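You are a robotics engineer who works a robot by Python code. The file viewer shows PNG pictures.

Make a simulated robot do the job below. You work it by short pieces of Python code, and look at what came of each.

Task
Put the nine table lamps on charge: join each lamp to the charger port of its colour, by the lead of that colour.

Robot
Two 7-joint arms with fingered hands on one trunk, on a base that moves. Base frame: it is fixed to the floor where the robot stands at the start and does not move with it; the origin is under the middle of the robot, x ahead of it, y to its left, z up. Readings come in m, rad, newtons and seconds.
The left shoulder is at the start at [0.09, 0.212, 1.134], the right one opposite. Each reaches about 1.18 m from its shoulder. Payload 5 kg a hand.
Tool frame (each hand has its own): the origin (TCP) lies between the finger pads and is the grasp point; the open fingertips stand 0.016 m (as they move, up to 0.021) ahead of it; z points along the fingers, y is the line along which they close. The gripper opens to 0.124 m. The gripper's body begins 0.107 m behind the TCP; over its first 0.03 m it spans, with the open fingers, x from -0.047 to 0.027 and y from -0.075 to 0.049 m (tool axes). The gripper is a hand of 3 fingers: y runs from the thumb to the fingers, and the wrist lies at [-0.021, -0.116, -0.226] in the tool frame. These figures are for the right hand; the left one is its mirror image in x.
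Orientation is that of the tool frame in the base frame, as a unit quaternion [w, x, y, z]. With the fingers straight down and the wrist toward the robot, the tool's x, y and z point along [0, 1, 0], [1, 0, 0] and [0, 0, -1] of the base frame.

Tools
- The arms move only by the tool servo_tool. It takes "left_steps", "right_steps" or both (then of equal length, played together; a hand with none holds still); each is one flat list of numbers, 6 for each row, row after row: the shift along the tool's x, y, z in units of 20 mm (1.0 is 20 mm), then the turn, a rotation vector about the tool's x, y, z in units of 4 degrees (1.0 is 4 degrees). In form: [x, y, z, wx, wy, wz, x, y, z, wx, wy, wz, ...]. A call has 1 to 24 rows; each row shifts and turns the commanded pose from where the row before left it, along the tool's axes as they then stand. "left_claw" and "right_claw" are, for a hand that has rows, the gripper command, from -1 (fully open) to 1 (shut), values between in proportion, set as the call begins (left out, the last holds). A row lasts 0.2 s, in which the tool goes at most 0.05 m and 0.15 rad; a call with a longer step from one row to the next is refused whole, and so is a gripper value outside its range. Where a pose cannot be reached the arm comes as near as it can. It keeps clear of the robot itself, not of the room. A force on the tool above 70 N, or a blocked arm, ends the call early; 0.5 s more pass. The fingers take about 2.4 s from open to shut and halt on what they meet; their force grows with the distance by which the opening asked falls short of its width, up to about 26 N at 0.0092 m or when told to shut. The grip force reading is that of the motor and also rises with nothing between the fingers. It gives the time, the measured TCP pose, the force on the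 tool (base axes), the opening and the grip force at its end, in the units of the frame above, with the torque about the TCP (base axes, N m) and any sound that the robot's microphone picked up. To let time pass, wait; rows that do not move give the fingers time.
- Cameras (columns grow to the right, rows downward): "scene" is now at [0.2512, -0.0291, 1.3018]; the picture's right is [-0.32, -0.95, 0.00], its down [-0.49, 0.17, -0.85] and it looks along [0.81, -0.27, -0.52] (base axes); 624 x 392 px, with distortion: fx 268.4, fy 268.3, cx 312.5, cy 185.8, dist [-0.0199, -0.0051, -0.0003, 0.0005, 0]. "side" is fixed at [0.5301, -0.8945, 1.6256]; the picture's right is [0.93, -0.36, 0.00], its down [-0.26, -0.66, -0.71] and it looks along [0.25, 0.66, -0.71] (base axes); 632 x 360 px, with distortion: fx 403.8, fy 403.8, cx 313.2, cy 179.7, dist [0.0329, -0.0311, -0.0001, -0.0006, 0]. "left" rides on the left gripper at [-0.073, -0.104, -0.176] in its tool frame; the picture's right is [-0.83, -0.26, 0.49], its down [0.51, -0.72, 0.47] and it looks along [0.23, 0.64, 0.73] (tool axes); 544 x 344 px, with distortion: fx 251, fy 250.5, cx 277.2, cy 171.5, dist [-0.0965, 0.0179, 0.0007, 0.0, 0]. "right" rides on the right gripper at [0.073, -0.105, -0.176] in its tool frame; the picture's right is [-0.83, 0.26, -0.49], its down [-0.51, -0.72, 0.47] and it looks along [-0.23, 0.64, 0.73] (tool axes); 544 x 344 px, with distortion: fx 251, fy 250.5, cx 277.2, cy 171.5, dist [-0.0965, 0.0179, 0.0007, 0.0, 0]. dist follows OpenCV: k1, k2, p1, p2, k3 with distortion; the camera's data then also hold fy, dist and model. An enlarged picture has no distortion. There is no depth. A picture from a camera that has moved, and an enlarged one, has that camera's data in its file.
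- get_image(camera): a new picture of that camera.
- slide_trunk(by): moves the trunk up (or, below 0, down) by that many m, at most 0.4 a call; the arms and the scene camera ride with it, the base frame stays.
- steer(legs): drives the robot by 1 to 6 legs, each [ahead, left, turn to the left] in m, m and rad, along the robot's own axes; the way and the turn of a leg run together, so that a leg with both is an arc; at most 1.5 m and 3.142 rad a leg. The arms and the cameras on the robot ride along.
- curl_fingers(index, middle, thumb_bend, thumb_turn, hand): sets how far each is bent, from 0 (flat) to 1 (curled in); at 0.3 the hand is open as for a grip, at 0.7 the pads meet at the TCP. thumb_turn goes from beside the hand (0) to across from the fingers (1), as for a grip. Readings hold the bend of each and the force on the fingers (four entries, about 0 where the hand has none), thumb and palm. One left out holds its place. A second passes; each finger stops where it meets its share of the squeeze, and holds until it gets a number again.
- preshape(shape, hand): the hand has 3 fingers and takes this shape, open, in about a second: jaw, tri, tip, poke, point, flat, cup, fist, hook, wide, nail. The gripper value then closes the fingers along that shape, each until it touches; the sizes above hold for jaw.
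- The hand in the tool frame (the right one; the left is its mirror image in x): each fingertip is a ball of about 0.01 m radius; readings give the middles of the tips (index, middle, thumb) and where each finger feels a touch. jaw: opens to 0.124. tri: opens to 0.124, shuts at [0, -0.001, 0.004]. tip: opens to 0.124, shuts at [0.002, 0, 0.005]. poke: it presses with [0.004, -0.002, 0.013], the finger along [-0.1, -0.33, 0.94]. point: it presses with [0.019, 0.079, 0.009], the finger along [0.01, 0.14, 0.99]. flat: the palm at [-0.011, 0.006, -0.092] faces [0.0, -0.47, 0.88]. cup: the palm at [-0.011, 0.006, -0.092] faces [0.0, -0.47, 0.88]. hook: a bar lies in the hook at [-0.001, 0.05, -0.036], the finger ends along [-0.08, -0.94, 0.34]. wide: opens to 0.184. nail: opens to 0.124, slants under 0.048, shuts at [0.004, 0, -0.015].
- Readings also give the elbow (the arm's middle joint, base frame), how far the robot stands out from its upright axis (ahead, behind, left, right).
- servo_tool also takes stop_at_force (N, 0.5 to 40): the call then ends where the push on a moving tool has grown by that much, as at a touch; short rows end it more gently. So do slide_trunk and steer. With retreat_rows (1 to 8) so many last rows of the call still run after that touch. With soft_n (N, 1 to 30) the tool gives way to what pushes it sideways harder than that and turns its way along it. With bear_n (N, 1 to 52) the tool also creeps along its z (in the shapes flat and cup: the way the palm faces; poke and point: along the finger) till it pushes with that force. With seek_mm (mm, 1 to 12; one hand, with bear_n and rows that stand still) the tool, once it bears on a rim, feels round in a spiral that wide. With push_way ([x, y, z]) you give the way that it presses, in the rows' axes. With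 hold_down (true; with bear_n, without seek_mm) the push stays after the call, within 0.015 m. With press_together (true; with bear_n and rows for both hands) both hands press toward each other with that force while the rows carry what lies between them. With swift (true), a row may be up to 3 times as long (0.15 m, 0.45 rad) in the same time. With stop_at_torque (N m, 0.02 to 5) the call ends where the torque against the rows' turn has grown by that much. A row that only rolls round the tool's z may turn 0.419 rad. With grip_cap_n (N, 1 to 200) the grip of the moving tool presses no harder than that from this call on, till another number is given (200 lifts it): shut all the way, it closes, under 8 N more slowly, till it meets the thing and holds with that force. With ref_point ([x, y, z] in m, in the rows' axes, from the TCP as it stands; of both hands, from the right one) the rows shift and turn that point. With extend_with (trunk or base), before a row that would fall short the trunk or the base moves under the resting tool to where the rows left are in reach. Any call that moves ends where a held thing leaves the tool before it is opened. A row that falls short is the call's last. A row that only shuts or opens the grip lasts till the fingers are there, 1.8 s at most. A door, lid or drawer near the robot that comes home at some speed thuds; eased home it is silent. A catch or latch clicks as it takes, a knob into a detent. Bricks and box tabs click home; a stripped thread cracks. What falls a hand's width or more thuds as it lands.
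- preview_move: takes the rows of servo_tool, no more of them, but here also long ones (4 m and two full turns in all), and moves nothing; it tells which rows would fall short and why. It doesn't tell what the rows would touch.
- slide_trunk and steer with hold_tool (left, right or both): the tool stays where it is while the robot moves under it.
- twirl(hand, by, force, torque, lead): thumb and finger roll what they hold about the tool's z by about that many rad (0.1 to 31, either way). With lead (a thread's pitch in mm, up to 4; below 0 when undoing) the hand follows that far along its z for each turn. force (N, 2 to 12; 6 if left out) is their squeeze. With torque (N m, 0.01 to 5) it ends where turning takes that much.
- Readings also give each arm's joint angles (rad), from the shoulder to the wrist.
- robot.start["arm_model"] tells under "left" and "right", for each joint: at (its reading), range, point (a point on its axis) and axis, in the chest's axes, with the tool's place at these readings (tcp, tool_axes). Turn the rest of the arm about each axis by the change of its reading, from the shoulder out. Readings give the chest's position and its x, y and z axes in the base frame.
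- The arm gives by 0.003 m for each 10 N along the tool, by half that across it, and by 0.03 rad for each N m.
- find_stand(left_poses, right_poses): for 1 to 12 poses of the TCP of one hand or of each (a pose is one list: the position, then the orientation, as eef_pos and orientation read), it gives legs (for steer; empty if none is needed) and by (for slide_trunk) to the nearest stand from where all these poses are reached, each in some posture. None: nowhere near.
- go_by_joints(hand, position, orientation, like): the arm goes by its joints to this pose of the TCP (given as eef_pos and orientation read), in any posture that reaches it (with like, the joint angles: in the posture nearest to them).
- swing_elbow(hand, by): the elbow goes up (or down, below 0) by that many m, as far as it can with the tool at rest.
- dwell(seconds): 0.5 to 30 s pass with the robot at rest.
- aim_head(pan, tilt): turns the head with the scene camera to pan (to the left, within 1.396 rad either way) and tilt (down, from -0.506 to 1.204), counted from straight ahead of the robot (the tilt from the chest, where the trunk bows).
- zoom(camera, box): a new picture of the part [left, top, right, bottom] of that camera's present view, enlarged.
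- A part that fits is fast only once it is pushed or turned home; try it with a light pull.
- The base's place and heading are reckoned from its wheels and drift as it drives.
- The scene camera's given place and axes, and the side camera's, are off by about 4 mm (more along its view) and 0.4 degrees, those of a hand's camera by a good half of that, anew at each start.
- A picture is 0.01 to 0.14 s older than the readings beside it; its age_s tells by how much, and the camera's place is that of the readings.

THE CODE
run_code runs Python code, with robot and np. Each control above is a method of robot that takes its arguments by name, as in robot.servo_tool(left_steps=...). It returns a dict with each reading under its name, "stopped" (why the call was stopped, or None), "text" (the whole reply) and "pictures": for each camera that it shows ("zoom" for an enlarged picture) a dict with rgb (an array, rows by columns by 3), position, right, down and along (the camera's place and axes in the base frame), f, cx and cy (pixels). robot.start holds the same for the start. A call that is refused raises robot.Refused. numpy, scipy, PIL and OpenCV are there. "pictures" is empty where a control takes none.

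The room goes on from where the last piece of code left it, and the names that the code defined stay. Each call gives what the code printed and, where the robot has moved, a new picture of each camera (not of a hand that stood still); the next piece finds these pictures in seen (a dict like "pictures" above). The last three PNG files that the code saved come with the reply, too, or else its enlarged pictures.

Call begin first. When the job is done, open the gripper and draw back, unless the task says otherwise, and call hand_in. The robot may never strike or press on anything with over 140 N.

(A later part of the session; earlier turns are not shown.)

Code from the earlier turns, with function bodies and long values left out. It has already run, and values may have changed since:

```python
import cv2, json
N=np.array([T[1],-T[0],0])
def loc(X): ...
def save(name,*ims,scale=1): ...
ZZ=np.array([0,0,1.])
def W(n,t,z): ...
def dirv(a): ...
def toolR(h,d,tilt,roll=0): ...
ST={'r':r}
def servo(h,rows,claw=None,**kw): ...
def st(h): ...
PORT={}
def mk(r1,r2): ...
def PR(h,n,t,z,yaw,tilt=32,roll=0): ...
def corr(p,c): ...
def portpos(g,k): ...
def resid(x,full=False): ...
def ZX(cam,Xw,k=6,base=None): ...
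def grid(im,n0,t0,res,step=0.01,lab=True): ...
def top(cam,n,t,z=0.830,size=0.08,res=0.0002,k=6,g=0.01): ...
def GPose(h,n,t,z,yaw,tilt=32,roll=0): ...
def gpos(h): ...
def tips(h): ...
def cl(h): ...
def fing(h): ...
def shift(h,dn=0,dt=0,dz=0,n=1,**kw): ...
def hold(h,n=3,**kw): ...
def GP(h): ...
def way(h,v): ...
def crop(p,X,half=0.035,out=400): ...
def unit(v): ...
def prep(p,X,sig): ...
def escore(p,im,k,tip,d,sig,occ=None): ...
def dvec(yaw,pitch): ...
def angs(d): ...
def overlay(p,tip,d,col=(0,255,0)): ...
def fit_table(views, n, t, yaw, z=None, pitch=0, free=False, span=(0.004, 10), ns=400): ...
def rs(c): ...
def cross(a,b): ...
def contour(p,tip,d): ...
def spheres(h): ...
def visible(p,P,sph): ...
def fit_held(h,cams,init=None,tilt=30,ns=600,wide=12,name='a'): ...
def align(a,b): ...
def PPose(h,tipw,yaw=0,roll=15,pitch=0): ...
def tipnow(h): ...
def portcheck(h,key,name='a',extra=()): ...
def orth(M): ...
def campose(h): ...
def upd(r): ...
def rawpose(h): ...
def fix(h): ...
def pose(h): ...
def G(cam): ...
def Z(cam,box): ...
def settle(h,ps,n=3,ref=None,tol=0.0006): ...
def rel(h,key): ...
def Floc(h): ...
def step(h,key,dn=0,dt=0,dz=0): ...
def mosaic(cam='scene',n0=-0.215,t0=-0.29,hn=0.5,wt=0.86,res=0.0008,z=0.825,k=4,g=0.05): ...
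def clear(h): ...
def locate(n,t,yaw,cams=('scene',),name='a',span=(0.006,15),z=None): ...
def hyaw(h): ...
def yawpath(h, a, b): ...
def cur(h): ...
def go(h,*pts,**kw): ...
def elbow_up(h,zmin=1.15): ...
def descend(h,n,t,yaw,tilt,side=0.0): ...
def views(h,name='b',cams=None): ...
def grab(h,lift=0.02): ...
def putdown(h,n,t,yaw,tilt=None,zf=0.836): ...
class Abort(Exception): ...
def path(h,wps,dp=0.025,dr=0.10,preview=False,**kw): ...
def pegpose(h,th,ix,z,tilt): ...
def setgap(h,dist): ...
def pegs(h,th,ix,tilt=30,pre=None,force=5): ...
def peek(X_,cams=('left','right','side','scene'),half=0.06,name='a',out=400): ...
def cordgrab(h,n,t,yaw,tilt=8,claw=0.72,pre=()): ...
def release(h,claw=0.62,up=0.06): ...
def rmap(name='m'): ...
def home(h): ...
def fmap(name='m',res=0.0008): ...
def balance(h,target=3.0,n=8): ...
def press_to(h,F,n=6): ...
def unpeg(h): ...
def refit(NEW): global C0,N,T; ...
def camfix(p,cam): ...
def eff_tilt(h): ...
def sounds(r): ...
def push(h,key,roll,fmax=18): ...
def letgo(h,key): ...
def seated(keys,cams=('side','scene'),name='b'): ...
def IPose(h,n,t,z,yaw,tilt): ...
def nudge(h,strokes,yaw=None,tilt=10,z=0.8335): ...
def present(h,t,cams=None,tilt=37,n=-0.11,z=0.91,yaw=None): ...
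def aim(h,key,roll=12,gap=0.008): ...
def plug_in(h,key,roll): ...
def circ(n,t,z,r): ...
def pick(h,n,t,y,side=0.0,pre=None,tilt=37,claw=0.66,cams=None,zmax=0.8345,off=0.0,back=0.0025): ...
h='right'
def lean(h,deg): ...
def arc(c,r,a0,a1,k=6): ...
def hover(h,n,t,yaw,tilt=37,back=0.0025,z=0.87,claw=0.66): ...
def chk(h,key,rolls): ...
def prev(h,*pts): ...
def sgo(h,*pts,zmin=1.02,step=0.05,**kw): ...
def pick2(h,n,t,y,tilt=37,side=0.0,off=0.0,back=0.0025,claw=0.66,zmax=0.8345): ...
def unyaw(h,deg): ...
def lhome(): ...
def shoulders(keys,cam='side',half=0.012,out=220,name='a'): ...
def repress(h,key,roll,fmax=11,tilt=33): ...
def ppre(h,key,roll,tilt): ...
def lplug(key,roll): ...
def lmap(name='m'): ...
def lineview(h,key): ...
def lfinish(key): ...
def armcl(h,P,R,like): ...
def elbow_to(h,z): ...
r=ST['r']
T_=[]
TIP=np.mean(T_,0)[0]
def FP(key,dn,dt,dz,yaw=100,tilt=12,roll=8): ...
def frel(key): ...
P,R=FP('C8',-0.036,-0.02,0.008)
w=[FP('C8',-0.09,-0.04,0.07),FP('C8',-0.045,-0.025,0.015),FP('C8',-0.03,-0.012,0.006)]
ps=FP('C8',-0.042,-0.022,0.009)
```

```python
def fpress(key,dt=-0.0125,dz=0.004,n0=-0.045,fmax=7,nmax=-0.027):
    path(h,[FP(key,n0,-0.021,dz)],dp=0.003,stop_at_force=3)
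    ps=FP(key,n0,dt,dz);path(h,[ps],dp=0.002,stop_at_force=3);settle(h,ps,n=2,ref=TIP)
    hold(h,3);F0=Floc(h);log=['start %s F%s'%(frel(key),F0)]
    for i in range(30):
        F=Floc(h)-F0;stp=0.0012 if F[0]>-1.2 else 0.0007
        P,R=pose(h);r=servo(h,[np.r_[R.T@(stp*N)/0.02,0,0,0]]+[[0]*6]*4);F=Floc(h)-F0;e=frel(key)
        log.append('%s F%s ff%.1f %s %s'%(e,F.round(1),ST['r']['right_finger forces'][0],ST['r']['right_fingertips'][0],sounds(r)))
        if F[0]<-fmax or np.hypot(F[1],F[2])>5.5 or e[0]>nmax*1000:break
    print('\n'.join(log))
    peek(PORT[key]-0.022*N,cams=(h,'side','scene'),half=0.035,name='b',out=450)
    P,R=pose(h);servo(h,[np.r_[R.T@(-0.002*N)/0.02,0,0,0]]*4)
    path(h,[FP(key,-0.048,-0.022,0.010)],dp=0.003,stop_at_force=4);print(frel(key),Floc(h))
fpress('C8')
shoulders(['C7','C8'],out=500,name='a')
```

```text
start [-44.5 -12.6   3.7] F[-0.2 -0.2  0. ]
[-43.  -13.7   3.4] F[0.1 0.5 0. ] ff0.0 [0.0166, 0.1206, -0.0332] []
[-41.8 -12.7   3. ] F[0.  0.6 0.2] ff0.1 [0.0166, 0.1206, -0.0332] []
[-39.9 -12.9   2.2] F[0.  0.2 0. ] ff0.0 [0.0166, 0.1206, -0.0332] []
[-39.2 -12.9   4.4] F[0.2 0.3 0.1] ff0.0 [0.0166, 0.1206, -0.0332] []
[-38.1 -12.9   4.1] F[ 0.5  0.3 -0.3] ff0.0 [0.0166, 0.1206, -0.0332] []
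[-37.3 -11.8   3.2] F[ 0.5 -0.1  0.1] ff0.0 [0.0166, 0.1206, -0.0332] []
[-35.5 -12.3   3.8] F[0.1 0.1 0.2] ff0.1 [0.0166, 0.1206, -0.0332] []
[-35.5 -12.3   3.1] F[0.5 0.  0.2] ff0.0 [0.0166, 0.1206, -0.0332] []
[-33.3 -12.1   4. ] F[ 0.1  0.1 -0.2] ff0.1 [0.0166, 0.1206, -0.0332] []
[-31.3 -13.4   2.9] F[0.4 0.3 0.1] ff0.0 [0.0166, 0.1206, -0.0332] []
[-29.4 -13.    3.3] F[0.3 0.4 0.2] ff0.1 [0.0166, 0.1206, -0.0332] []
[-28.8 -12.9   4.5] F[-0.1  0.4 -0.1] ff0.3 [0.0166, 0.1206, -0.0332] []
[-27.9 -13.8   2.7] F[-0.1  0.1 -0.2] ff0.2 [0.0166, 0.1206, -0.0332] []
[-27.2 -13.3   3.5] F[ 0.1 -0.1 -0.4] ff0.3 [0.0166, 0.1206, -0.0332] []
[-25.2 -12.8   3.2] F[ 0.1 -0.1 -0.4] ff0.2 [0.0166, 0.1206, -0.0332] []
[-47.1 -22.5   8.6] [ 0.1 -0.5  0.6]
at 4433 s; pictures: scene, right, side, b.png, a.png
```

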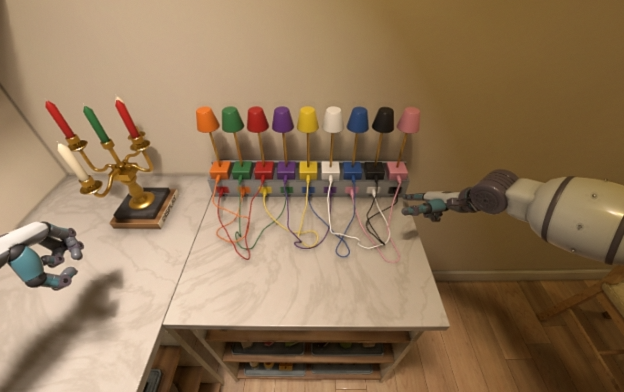

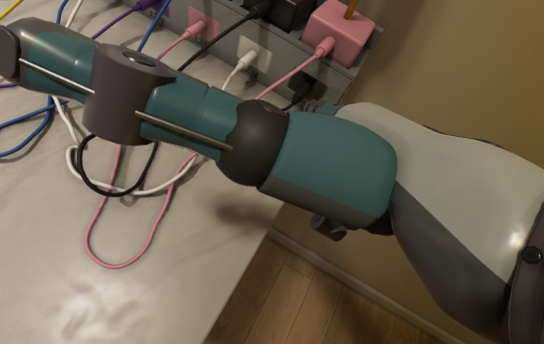

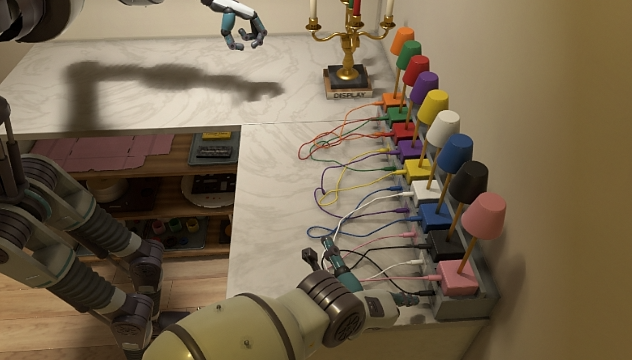

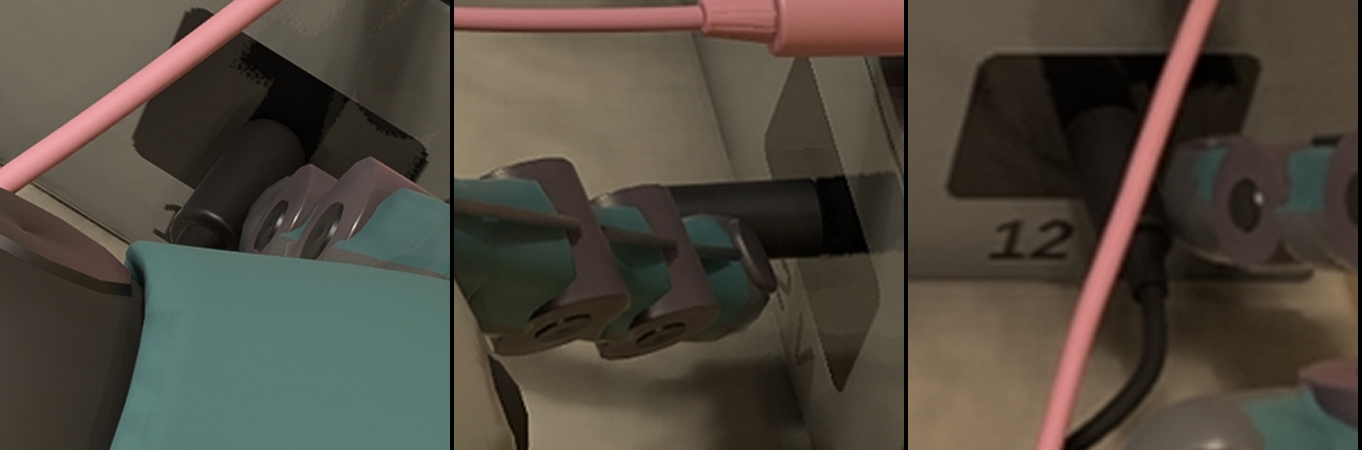

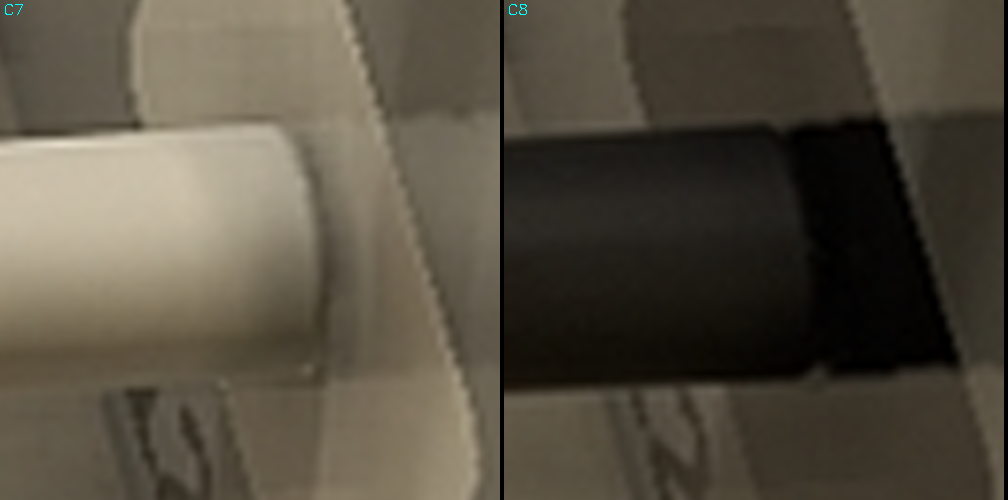

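```python
fpress('C8',dt=-0.0095,dz=0.003,n0=-0.043,nmax=-0.026)
shoulders(['C7','C8'],out=500,name='a')
```

```text
start [-42.9  -9.9   2.3] F[-0.3  0.2  0.2]
[-41.4  -9.9   4.1] F[ 0.3 -0.1 -0.1] ff0.1 [0.0166, 0.1206, -0.0332] []
[-41.4  -9.3   3.3] F[ 0.3 -0.3 -0.1] ff0.0 [0.0166, 0.1206, -0.0332] []
[-40.2  -9.    3.3] F[ 0.4 -0.1 -0.6] ff0.1 [0.0166, 0.1206, -0.0332] []
[-38.3  -9.2   3.1] F[ 0.4  0.  -0.1] ff0.0 [0.0166, 0.1206, -0.0332] []
[-36.9  -9.7   3.2] F[ 0.2 -0.2 -0.5] ff0.0 [0.0166, 0.1206, -0.0332] []
[-36.2 -10.2   3.5] F[ 0.5 -0.2 -0.1] ff0.0 [0.0166, 0.1206, -0.0332] []
[-35.1 -10.1   2. ] F[ 0.1 -0.4  0. ] ff0.0 [0.0173, 0.122, -0.0338] []
[-32.5  -9.1   2.4] F[ 0.2 -0.3 -0.4] ff0.1 [0.0174, 0.1248, -0.0383] []
[-32.  -10.    3.3] F[ 0.  -0.5  0.2] ff0.4 [0.0158, 0.1148, -0.0263] []
[-31.7  -9.9   3.1] F[-5.  -1.4 -0.2] ff6.2 [0.0138, 0.1169, -0.0279] []
[-29.6  -9.9   2.5] F[-3.4 -1.5  0.1] ff1.8 [0.0138, 0.1169, -0.0279] []
[-28.1 -10.7   3.9] F[-0.1 -0.5  0. ] ff1.3 [0.0171, 0.12, -0.0302] []
[-28.  -10.5   3.3] F[ 0.1 -0.3  0.1] ff0.7 [0.0152, 0.1191, -0.0302] []
[-27. -11.   3.] F[ 0.3 -1.   0.7] ff0.0 [0.0167, 0.1197, -0.0322] []
[-25.5 -10.6   4.4] F[ 0.3 -0.9  0.6] ff1.3 [0.0191, 0.1208, -0.0319] []
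[-48.9 -21.2  10.6] [-0.1  0.3 -0.1]
at 4461 s; pictures: scene, side, b.png, a.png
```

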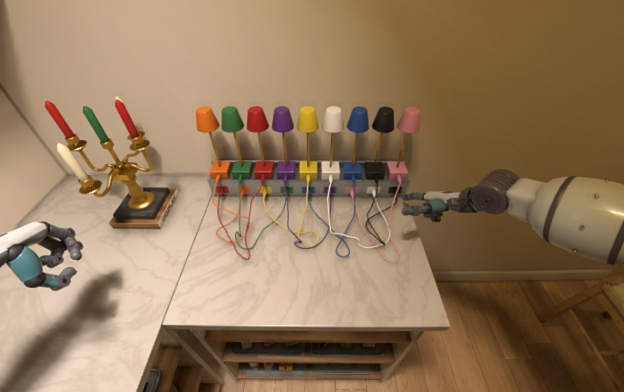

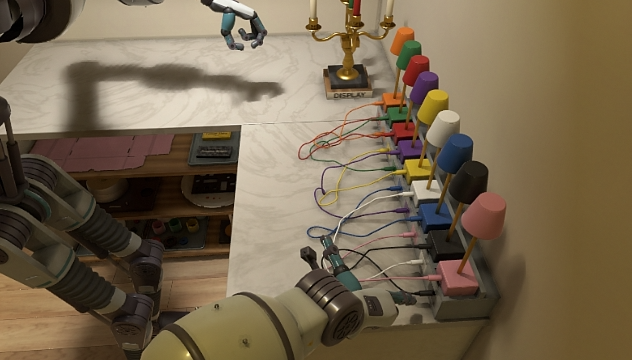

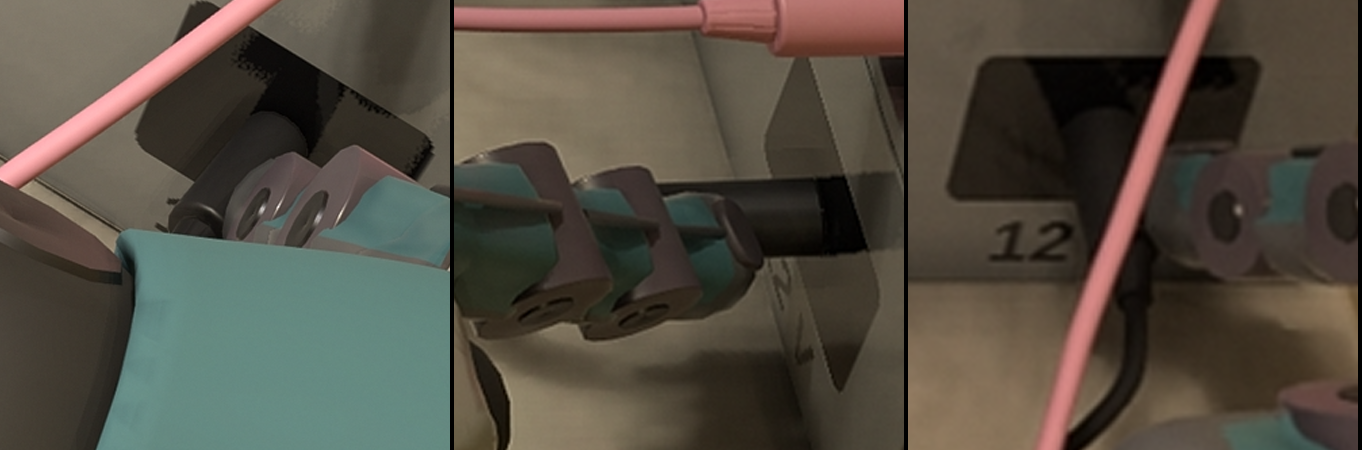

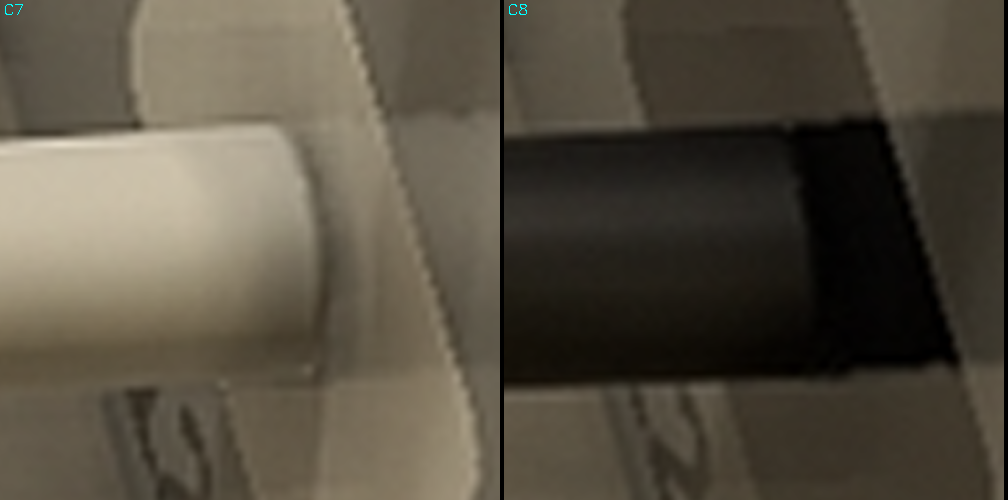

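```python
def fpress(key,dt=-0.008,dz=0.003,n0=-0.043,fmax=5.5,nmax=-0.028,**kw):
    path(h,[FP(key,n0,-0.021,dz+0.002,**kw)],dp=0.003,stop_at_force=3)
    ps=FP(key,n0,dt,dz,**kw);path(h,[ps],dp=0.002,stop_at_force=3);settle(h,ps,n=2,ref=TIP)
    hold(h,3);F0=Floc(h);log=['start %s F%s'%(frel(key),F0)];pk=0
    for i in range(30):
        F=Floc(h)-F0;stp=0.0012 if F[0]>-1.0 and frel(key)[0]<-35 else 0.0006
        P,R=pose(h);r=servo(h,[np.r_[R.T@(stp*N)/0.02,0,0,0]]+[[0]*6]*4);F=Floc(h)-F0;e=frel(key);pk=max(pk,-F[0])
        log.append('%s F%s ff%.1f %s'%(e,F.round(1),ST['r']['right_finger forces'][0],sounds(r)))
        if F[0]<-fmax or np.hypot(F[1],F[2])>5.5 or e[0]>nmax*1000 or (pk>3 and -F[0]<pk-2):break
    print('\n'.join(log))
    peek(PORT[key]-0.022*N,cams=(h,'side','scene'),half=0.035,name='b',out=450)
    P,R=pose(h);servo(h,[np.r_[R.T@(W(-0.0015,-0.0015,0.0005)-W(0,0,0))/0.02,0,0,0]]*4)
    path(h,[FP(key,-0.046,-0.022,0.010,**kw)],dp=0.003,stop_at_force=4);print(frel(key),Floc(h))
fpress('C8')
path(h,[FP('C8',-0.08,-0.04,0.085)],dp=0.008,stop_at_force=4);print(frel('C8'),Floc(h))
shoulders(['C7','C8'],out=500,name='a');fmap('m')
```

```text
start [-42.8  -8.3   3.3] F[ 0.1 -0.3 -0.2]
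[-42.1  -9.1   3.2] F[0.1 0.1 0.1] ff0.0 []
[-41.   -9.3   4. ] F[-0.3  0.3 -0.1] ff0.1 []
[-40.1  -9.    3. ] F[0.3 0.3 0. ] ff0.0 []
[-38.4  -8.8   3.9] F[0.1 0.5 0. ] ff0.1 []
[-36.5  -8.8   3.7] F[-0.3  0.5  0.1] ff0.1 []
[-36.1  -8.1   3.7] F[-0.3  0.5 -0.2] ff0.0 []
[-34.1  -7.8   3.6] F[-0.2  0.7  0.3] ff0.1 []
[-34.2  -7.8   3.6] F[-0.2  0.6  0.4] ff0.1 []
[-33.3  -8.5   2.6] F[-1.3  0.3  0.6] ff1.7 []
[-32.6  -8.1   2.6] F[-0.6 -0.2  0.5] ff0.3 []
[-32.5  -8.    4.2] F[-0.2  0.2  1. ] ff0.0 []
[-31.1  -9.1   3.9] F[-1.1  0.   0.4] ff0.1 []
[-30.8  -9.1   4. ] F[-0.5 -0.4  1.3] ff0.1 []
[-30.7  -9.8   2.7] F[-0.9  0.   0.4] ff1.2 []
[-30.5 -10.1   4.1] F[ 0.  -0.3  1.7] ff0.6 []
[-29.7  -9.5   4.2] F[-0.6 -1.   1.4] ff1.6 []
[-29.1  -7.6   3.4] F[-0.7 -1.2  0.9] ff0.0 []
[-28.9  -7.8   3.3] F[ 0.1 -0.8  1.1] ff0.0 []
[-27.7  -9.8   3.3] F[-0.2  0.   1. ] ff0.2 []
[-46.3 -20.4  10. ] [-0.7  0.5  0.8]
[-79.8 -41.1  87.5] [ 0.5 -0.2  0. ]
at 4498 s; pictures: scene, right, side, b.png, a.png, m.png
```

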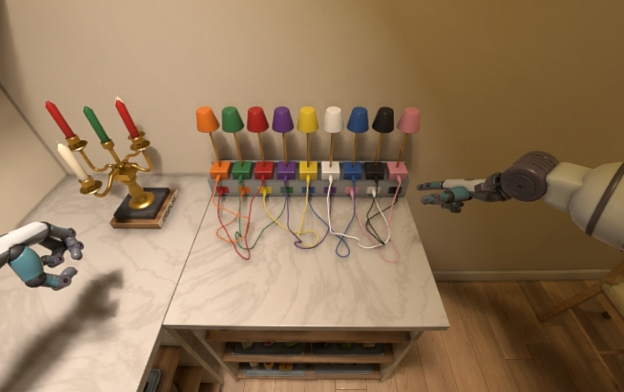

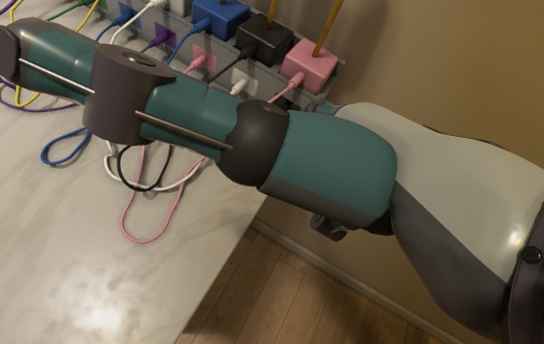

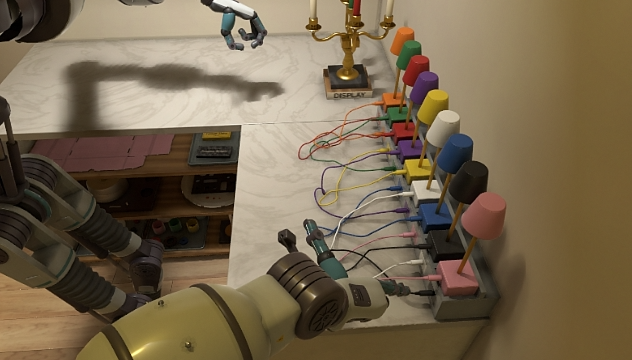

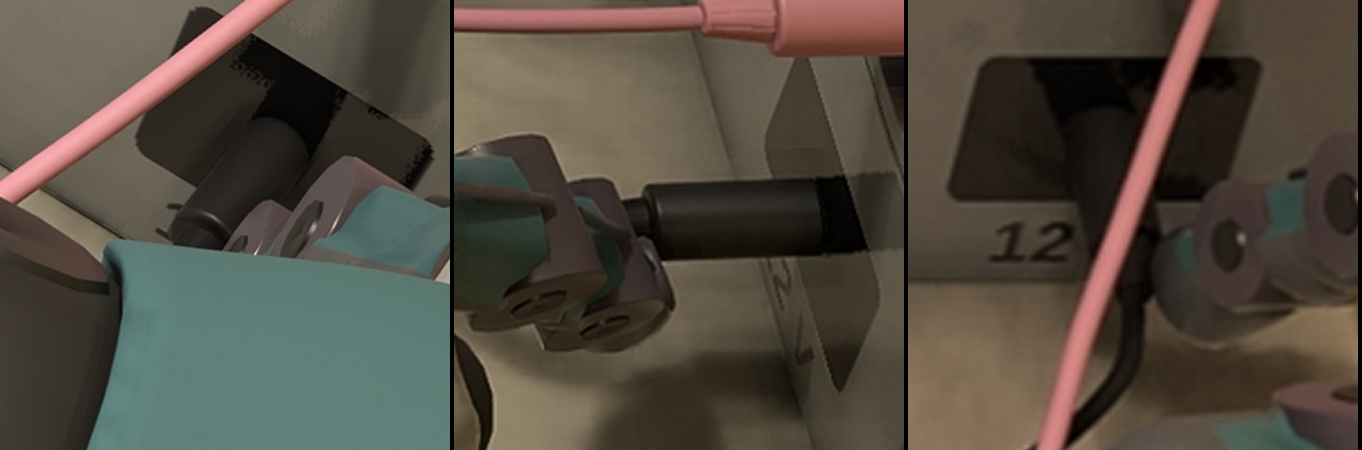

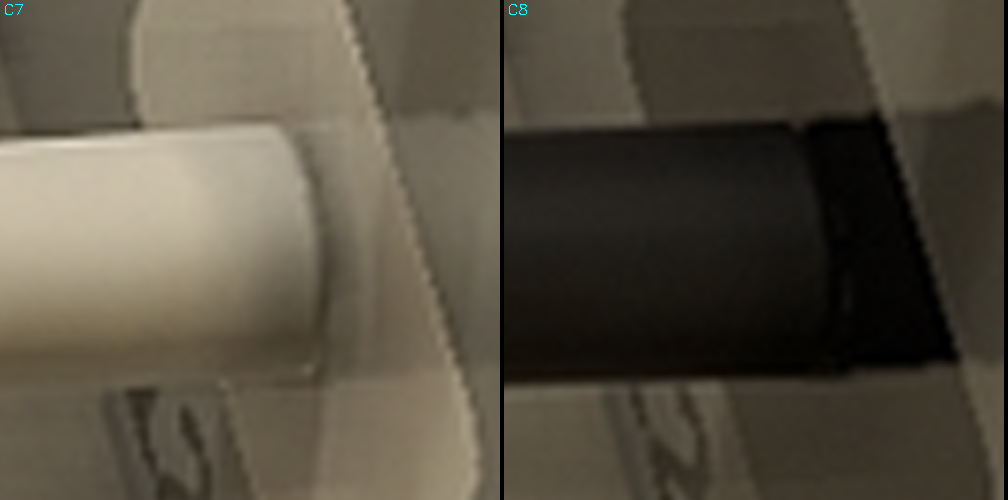

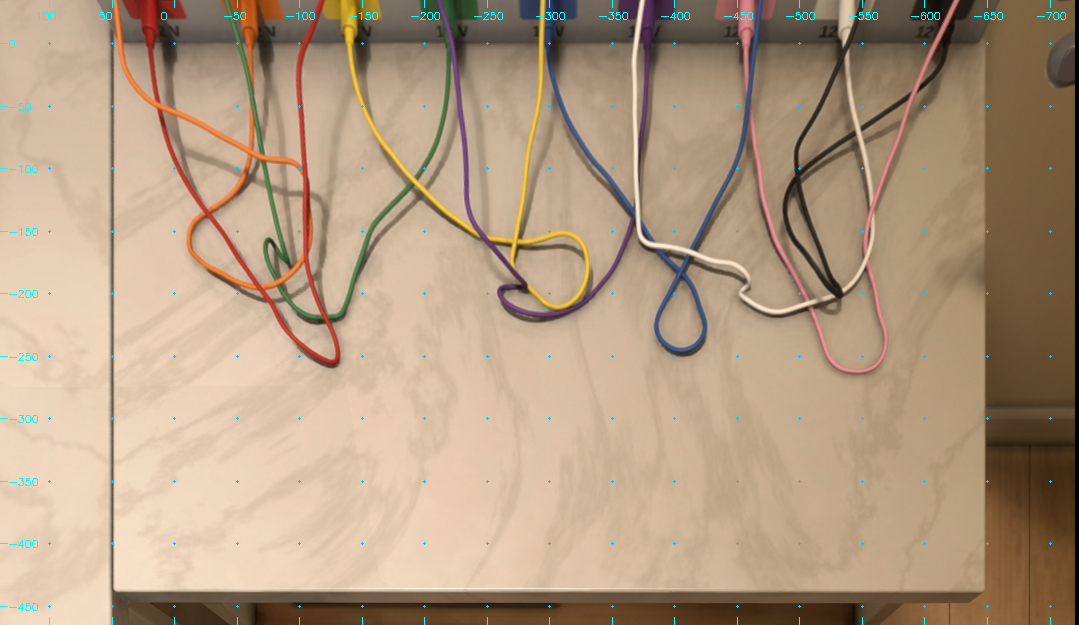

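```python
def fvisit(key,**kw):
    w=[FP(key,-0.08,-0.035,0.11),FP(key,-0.046,-0.022,0.01),FP(key,-0.028,-0.008,0.003)]
    print(path(h,w,preview=True).split('\n')[0][:200])
    path(h,[FP(key,-0.08,-0.035,0.11)],dp=0.012,stop_at_force=5);elbow_up(h,1.13);print(frel(key),cl(h))
    r=path(h,[FP(key,-0.046,-0.022,0.01)],dp=0.005,stop_at_force=3);print(frel(key),Floc(h))
    if abs(frel(key)[2]-10)>5: print('not there');peek(PORT[key]-0.06*N+0.02*ZZ,cams=(h,'side','scene'),half=0.08,name='b',out=450);return
    fpress(key,**kw)
    path(h,[FP(key,-0.08,-0.035,0.11)],dp=0.006,stop_at_force=3);print(frel(key),Floc(h))
path(h,[FP('C8',-0.08,-0.035,0.11)],dp=0.01)
fvisit('C6',dt=-0.0085)
path(h,[FP('C8',-0.10,-0.06,0.12)],dp=0.015,stop_at_force=5)
shoulders(['C5','C6','C7'],out=500,name='a')
```

```text
every row is in reach
[-78.9 -34.2 108.9] {'table': 0.262, 'lamps': 0.193, 'candles': 0.626, 'shelf': 0.987}
[-48.2 -21.6  10.6] [-0.3 -0.1 -0.3]
start [-41.7  -8.8   2.8] F[ 0.  -0.1  0.1]
[-42.   -8.    1.8] F[ 0.1  0.1 -0.3] ff0.2 []
[-39.2  -9.5   2.8] F[-0.3  0.  -0.4] ff0.1 []
[-38.   -8.3   3.1] F[-0.2  0.  -0.1] ff0.0 []
[-37.2  -8.1   3.7] F[-0.   0.1 -0.3] ff0.2 []
[-34.7  -9.1   2.8] F[-0.2 -0.2 -0.1] ff0.0 []
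[-34.7  -9.2   2.8] F[-0.   0.3  0. ] ff0.0 []
[-34.2  -8.9   3. ] F[-0.3 -0.2  0.1] ff1.4 []
[-33.1  -8.4   1.7] F[-0.8 -0.3  0.2] ff1.0 []
[-34.4  -8.5   1.7] F[-3.1 -0.8  0.1] ff4.1 []
[-34.7 -10.2   0.6] F[-2.  -0.6 -0.1] ff4.1 []
[-33.1  -9.6   3.3] F[-4.4 -2.1  0.5] ff5.2 []
[-30.9  -8.    3.5] F[-0.6 -1.2  0.1] ff0.0 []
[-47.3 -21.1  10.8] [-0.1 -0.4 -0.8]
[-80.1 -34.2 108.2] [-0.  -0.5 -0.1]
at 4548 s; pictures: scene, right, side, b.png, a.png
```

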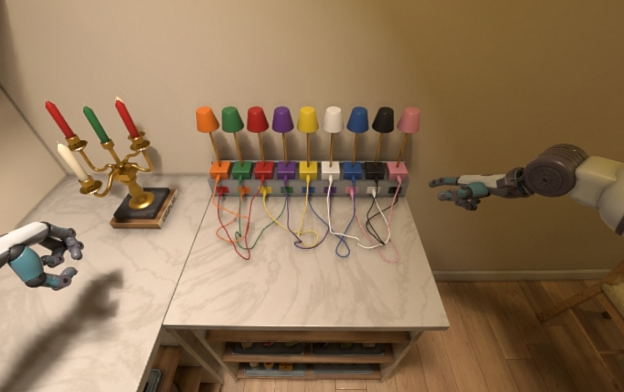

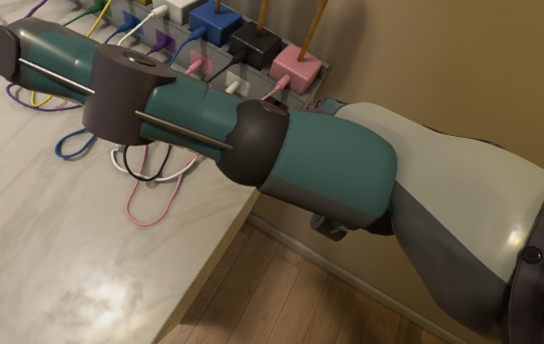

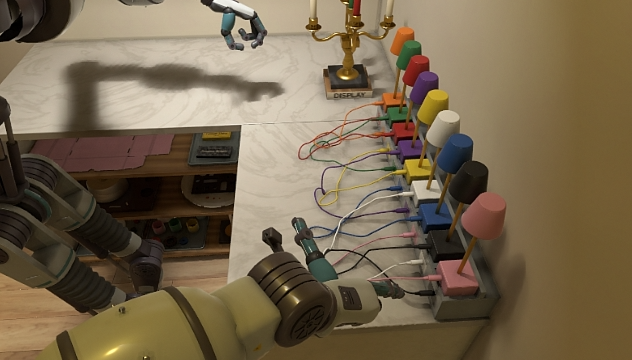

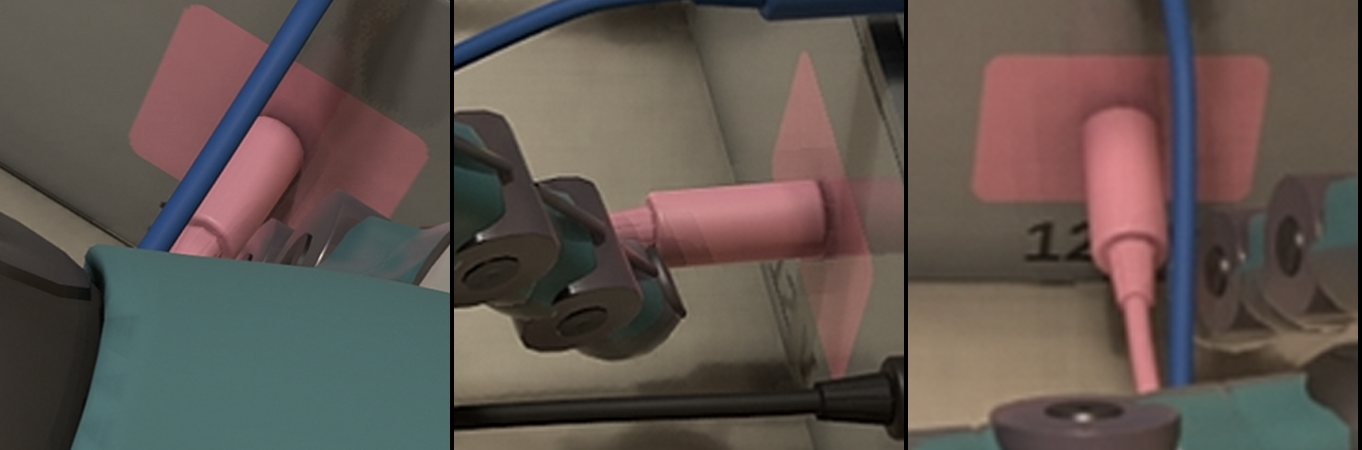

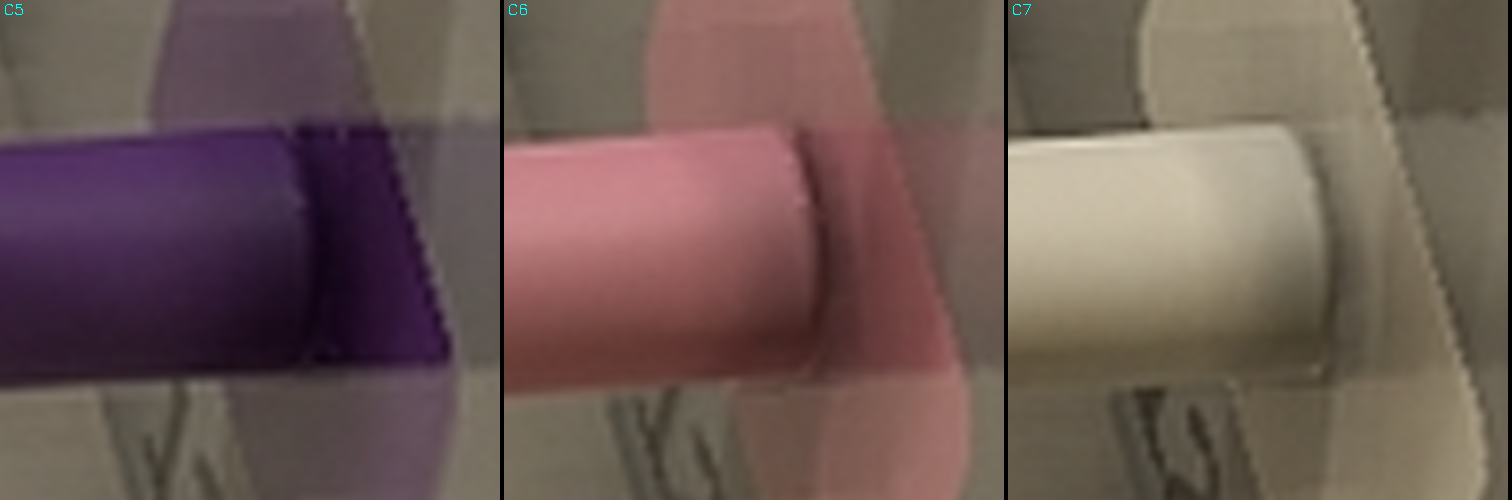

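```python
fvisit('C5',dt=-0.008,dz=0.004)
fvisit('C4',dt=-0.008,dz=0.004)
path(h,[FP('C8',-0.10,-0.06,0.12)],dp=0.015,stop_at_force=5)
shoulders(['C3','C4','C5','C6','C7','C8'],out=300,name='a');fmap('m')
```

```text
every row is in reach
[-78.1 -34.5 110.4] {'table': 0.266, 'lamps': 0.193, 'candles': 0.552, 'shelf': 0.914}
[-44.5 -23.6  10.9] [ 0.6  0.3 -0.4]
start [-43.4  -7.6   3.7] F[-0.3 -0.   0.2]
[-41.7  -8.2   4.1] F[ 0.4 -0.2 -0.6] ff0.1 []
[-40.8  -7.1   3.3] F[ 0.3 -0.2 -0.4] ff0.0 []
[-39.4  -7.5   3.2] F[-0.1 -0.2  0. ] ff0.2 []
[-38.2  -7.9   3.7] F[-0.2 -0.4  0.3] ff0.1 []
[-36.2  -8.2   4. ] F[ 0.  -0.2  0.1] ff0.3 []
[-35.6  -8.4   4.2] F[ 0.4 -0.1 -0.2] ff0.4 []
[-34.1  -8.5   4.2] F[-0.2 -0.1  0. ] ff0.2 []
[-33.5  -8.1   4.2] F[ 0.2 -0.2  0.2] ff0.0 []
[-32.8  -8.4   3.3] F[ 0.3  0.  -0.2] ff0.0 []
[-32.8  -8.4   3.5] F[ 0.3 -0.2  0.2] ff0.2 []
[-30.5  -8.6   5.1] F[ 0.2 -0.2  0. ] ff0.1 []
[-30.5  -8.5   5. ] F[ 0.3 -0.1 -0.3] ff0.3 []
[-30.6  -7.5   3.9] F[-0.4 -0.1  0.6] ff1.1 []
[-27.6  -9.6   4.8] F[ 0.1 -0.5  0.5] ff1.5 []
[-47.4 -20.9   9.7] [-0.   0.1  0.1]
[-79.9 -35.  110.6] [-1.3  0.7 -0.3]
every row is in reach
[-81.3 -35.1 110.5] {'table': 0.262, 'lamps': 0.197, 'candles': 0.484, 'shelf': 0.846}
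[-45.4 -21.5   9. ] [ 0.2 -0.  -0.7]
start [-43.8  -8.4   3.1] F[-0.2 -0.3  0.3]
[-41.5  -7.1   3.3] F[-0.4  0.   0.3] ff0.0 []
[-40.4  -8.1   3.3] F[ 0.   0.  -0.2] ff0.0 []
[-39.5  -6.5   3.4] F[-0.2 -0.3  0. ] ff0.2 []
[-36.4  -7.    3.4] F[-0.3 -0.3 -0.2] ff0.1 []
[-36.1  -7.7   3.9] F[-0.1 -0.1  0.1] ff0.4 []
[-36.   -7.4   3.9] F[-0.1  0.4 -0.6] ff0.0 []
[-34.9  -7.7   3.2] F[ 0.1  0.5 -0.4] ff0.0 []
[-35.   -7.8   3.2] F[ 0.2  0.1 -0.2] ff0.1 []
[-34.1  -6.6   2.3] F[ 0.3  0.5 -0.4] ff0.1 []
[-32.7  -7.3   3.2] F[-0.1  0.2 -0.3] ff0.3 []
[-32.8  -6.6   3.4] F[0.  0.2 0.2] ff0.5 []
[-31.3  -8.7   3.6] F[-0.4  0.2  0.1] ff0.0 []
[-31.   -8.2   3.1] F[0.  0.  0.9] ff1.1 []
[-30.3  -7.5   3.9] F[0.1 0.  0.1] ff0.9 []
[-29.7  -8.6   2.4] F[-0.4 -0.2  0.4] ff0.5 []
[-29.1  -9.4   3.3] F[ 0.4 -0.5  0.4] ff1.6 []
[-28.   -8.6   3.5] F[ 0.3 -0.5 -0.1] ff1.6 []
[-27.4  -7.9   3.8] F[ 0.  -1.2 -0.2] ff0.3 []
[-45.  -22.2  10.1] [ 0.5 -0.3  0.5]
[-80.6 -35.  109. ] [-0.9 -0.5  0.2]
at 4653 s; pictures: scene, right, side, b.png, a.png, m.png
```

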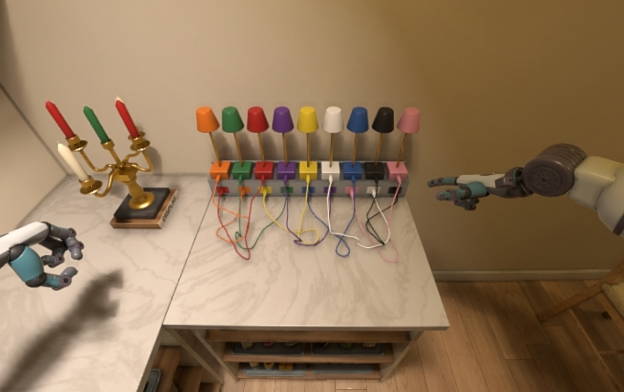

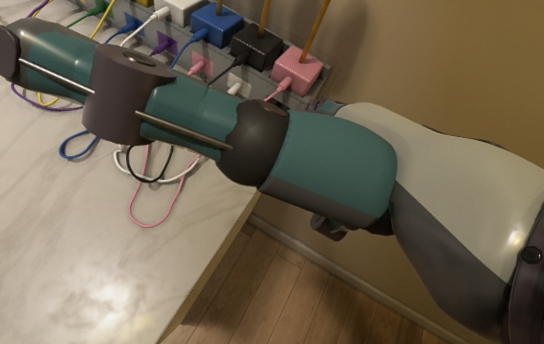

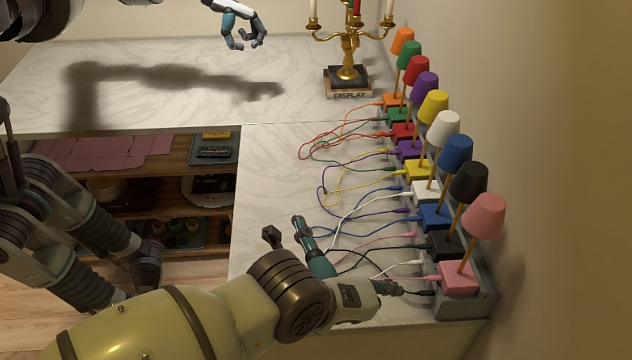

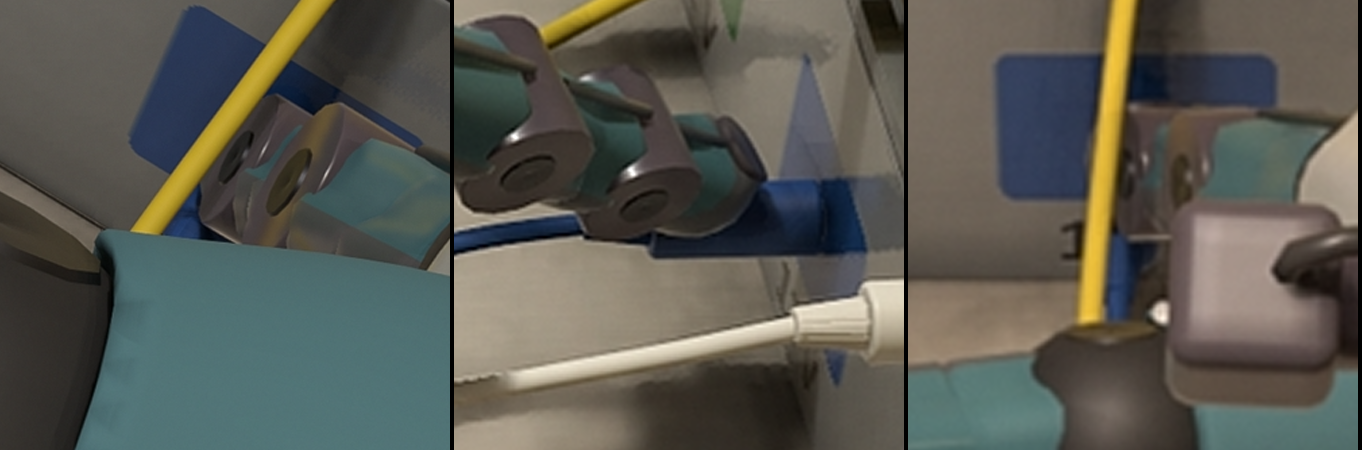

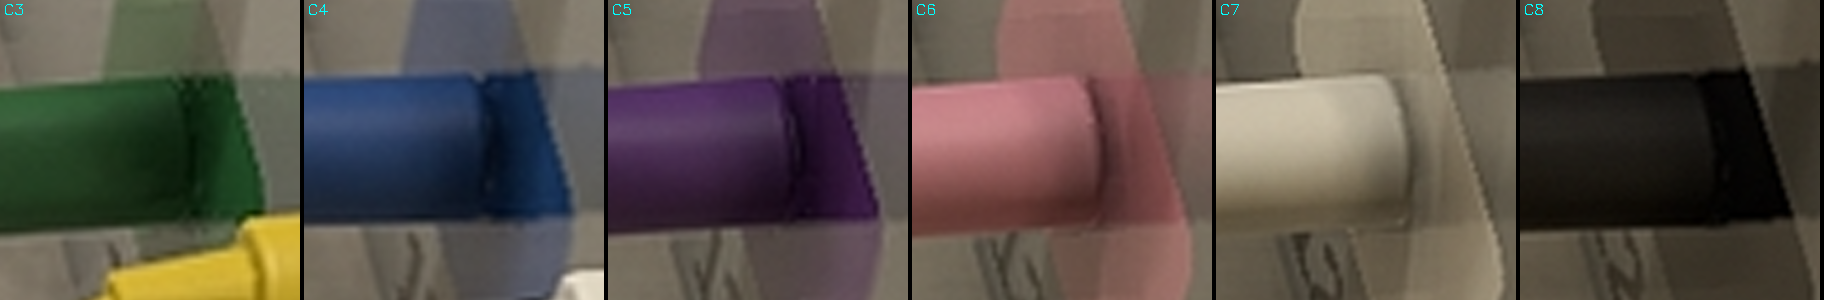

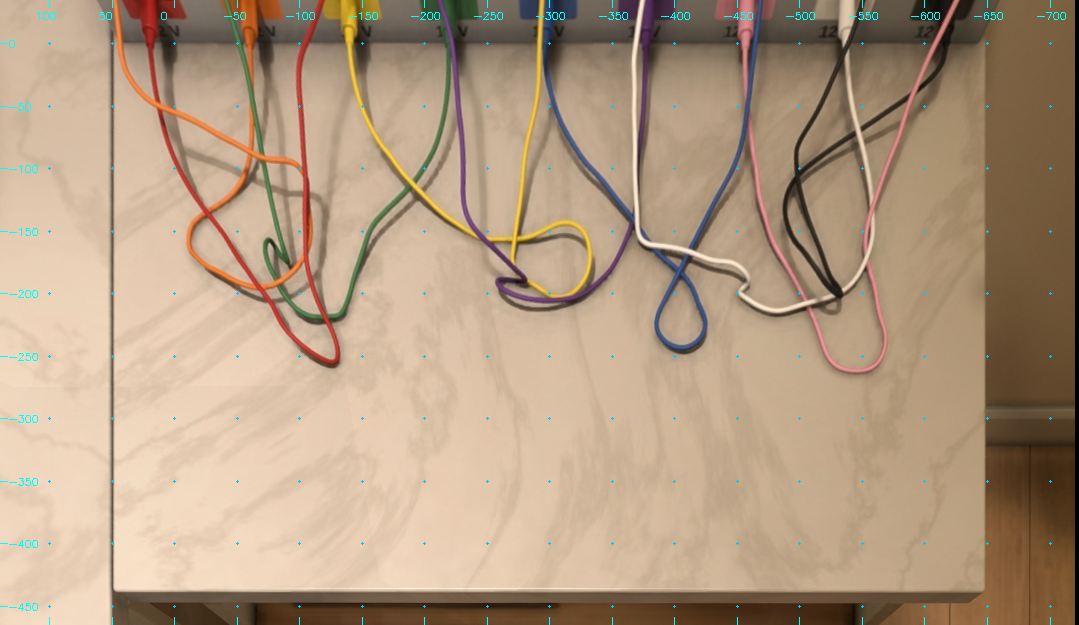

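```python
T_=[]
for i in range(4):
    upd(robot.dwell(seconds=0.5));T_.append(ST['r']['right_fingertips'][0])
print(np.round(T_,4),TIP,ST['r']['right_bend'])
shoulders(['C3','C4','C5'],out=500,name='a')
def fmark(p,X,r=0.010):
    im=p['rgb'].copy();d=X-np.array(p['position']);z=d@np.array(p['along'])
    u=p['cx']+p['f']*(d@np.array(p['right']))/z;v=p['cy']+p['f']*(d@np.array(p['down']))/z
    cv2.circle(im,(int(u),int(v)),int(p['f']*r/z),(0,255,0),1);return im
P,R=fix(h);X=P+R@TIP
save('b',*[fmark(crop(ZX(c,X),X,0.04,450),X) for c in ('side','scene',h)])
```

```text
[[ 0.0174  0.1189 -0.0294]
 [ 0.0174  0.1189 -0.0294]
 [ 0.0174  0.1189 -0.0294]
 [ 0.0174  0.1189 -0.0294]] [ 0.0162  0.1199 -0.0314] [0.0, 1.0, 0.03, 0.01]
at 4655 s; pictures: scene, side, a.png, b.png
```

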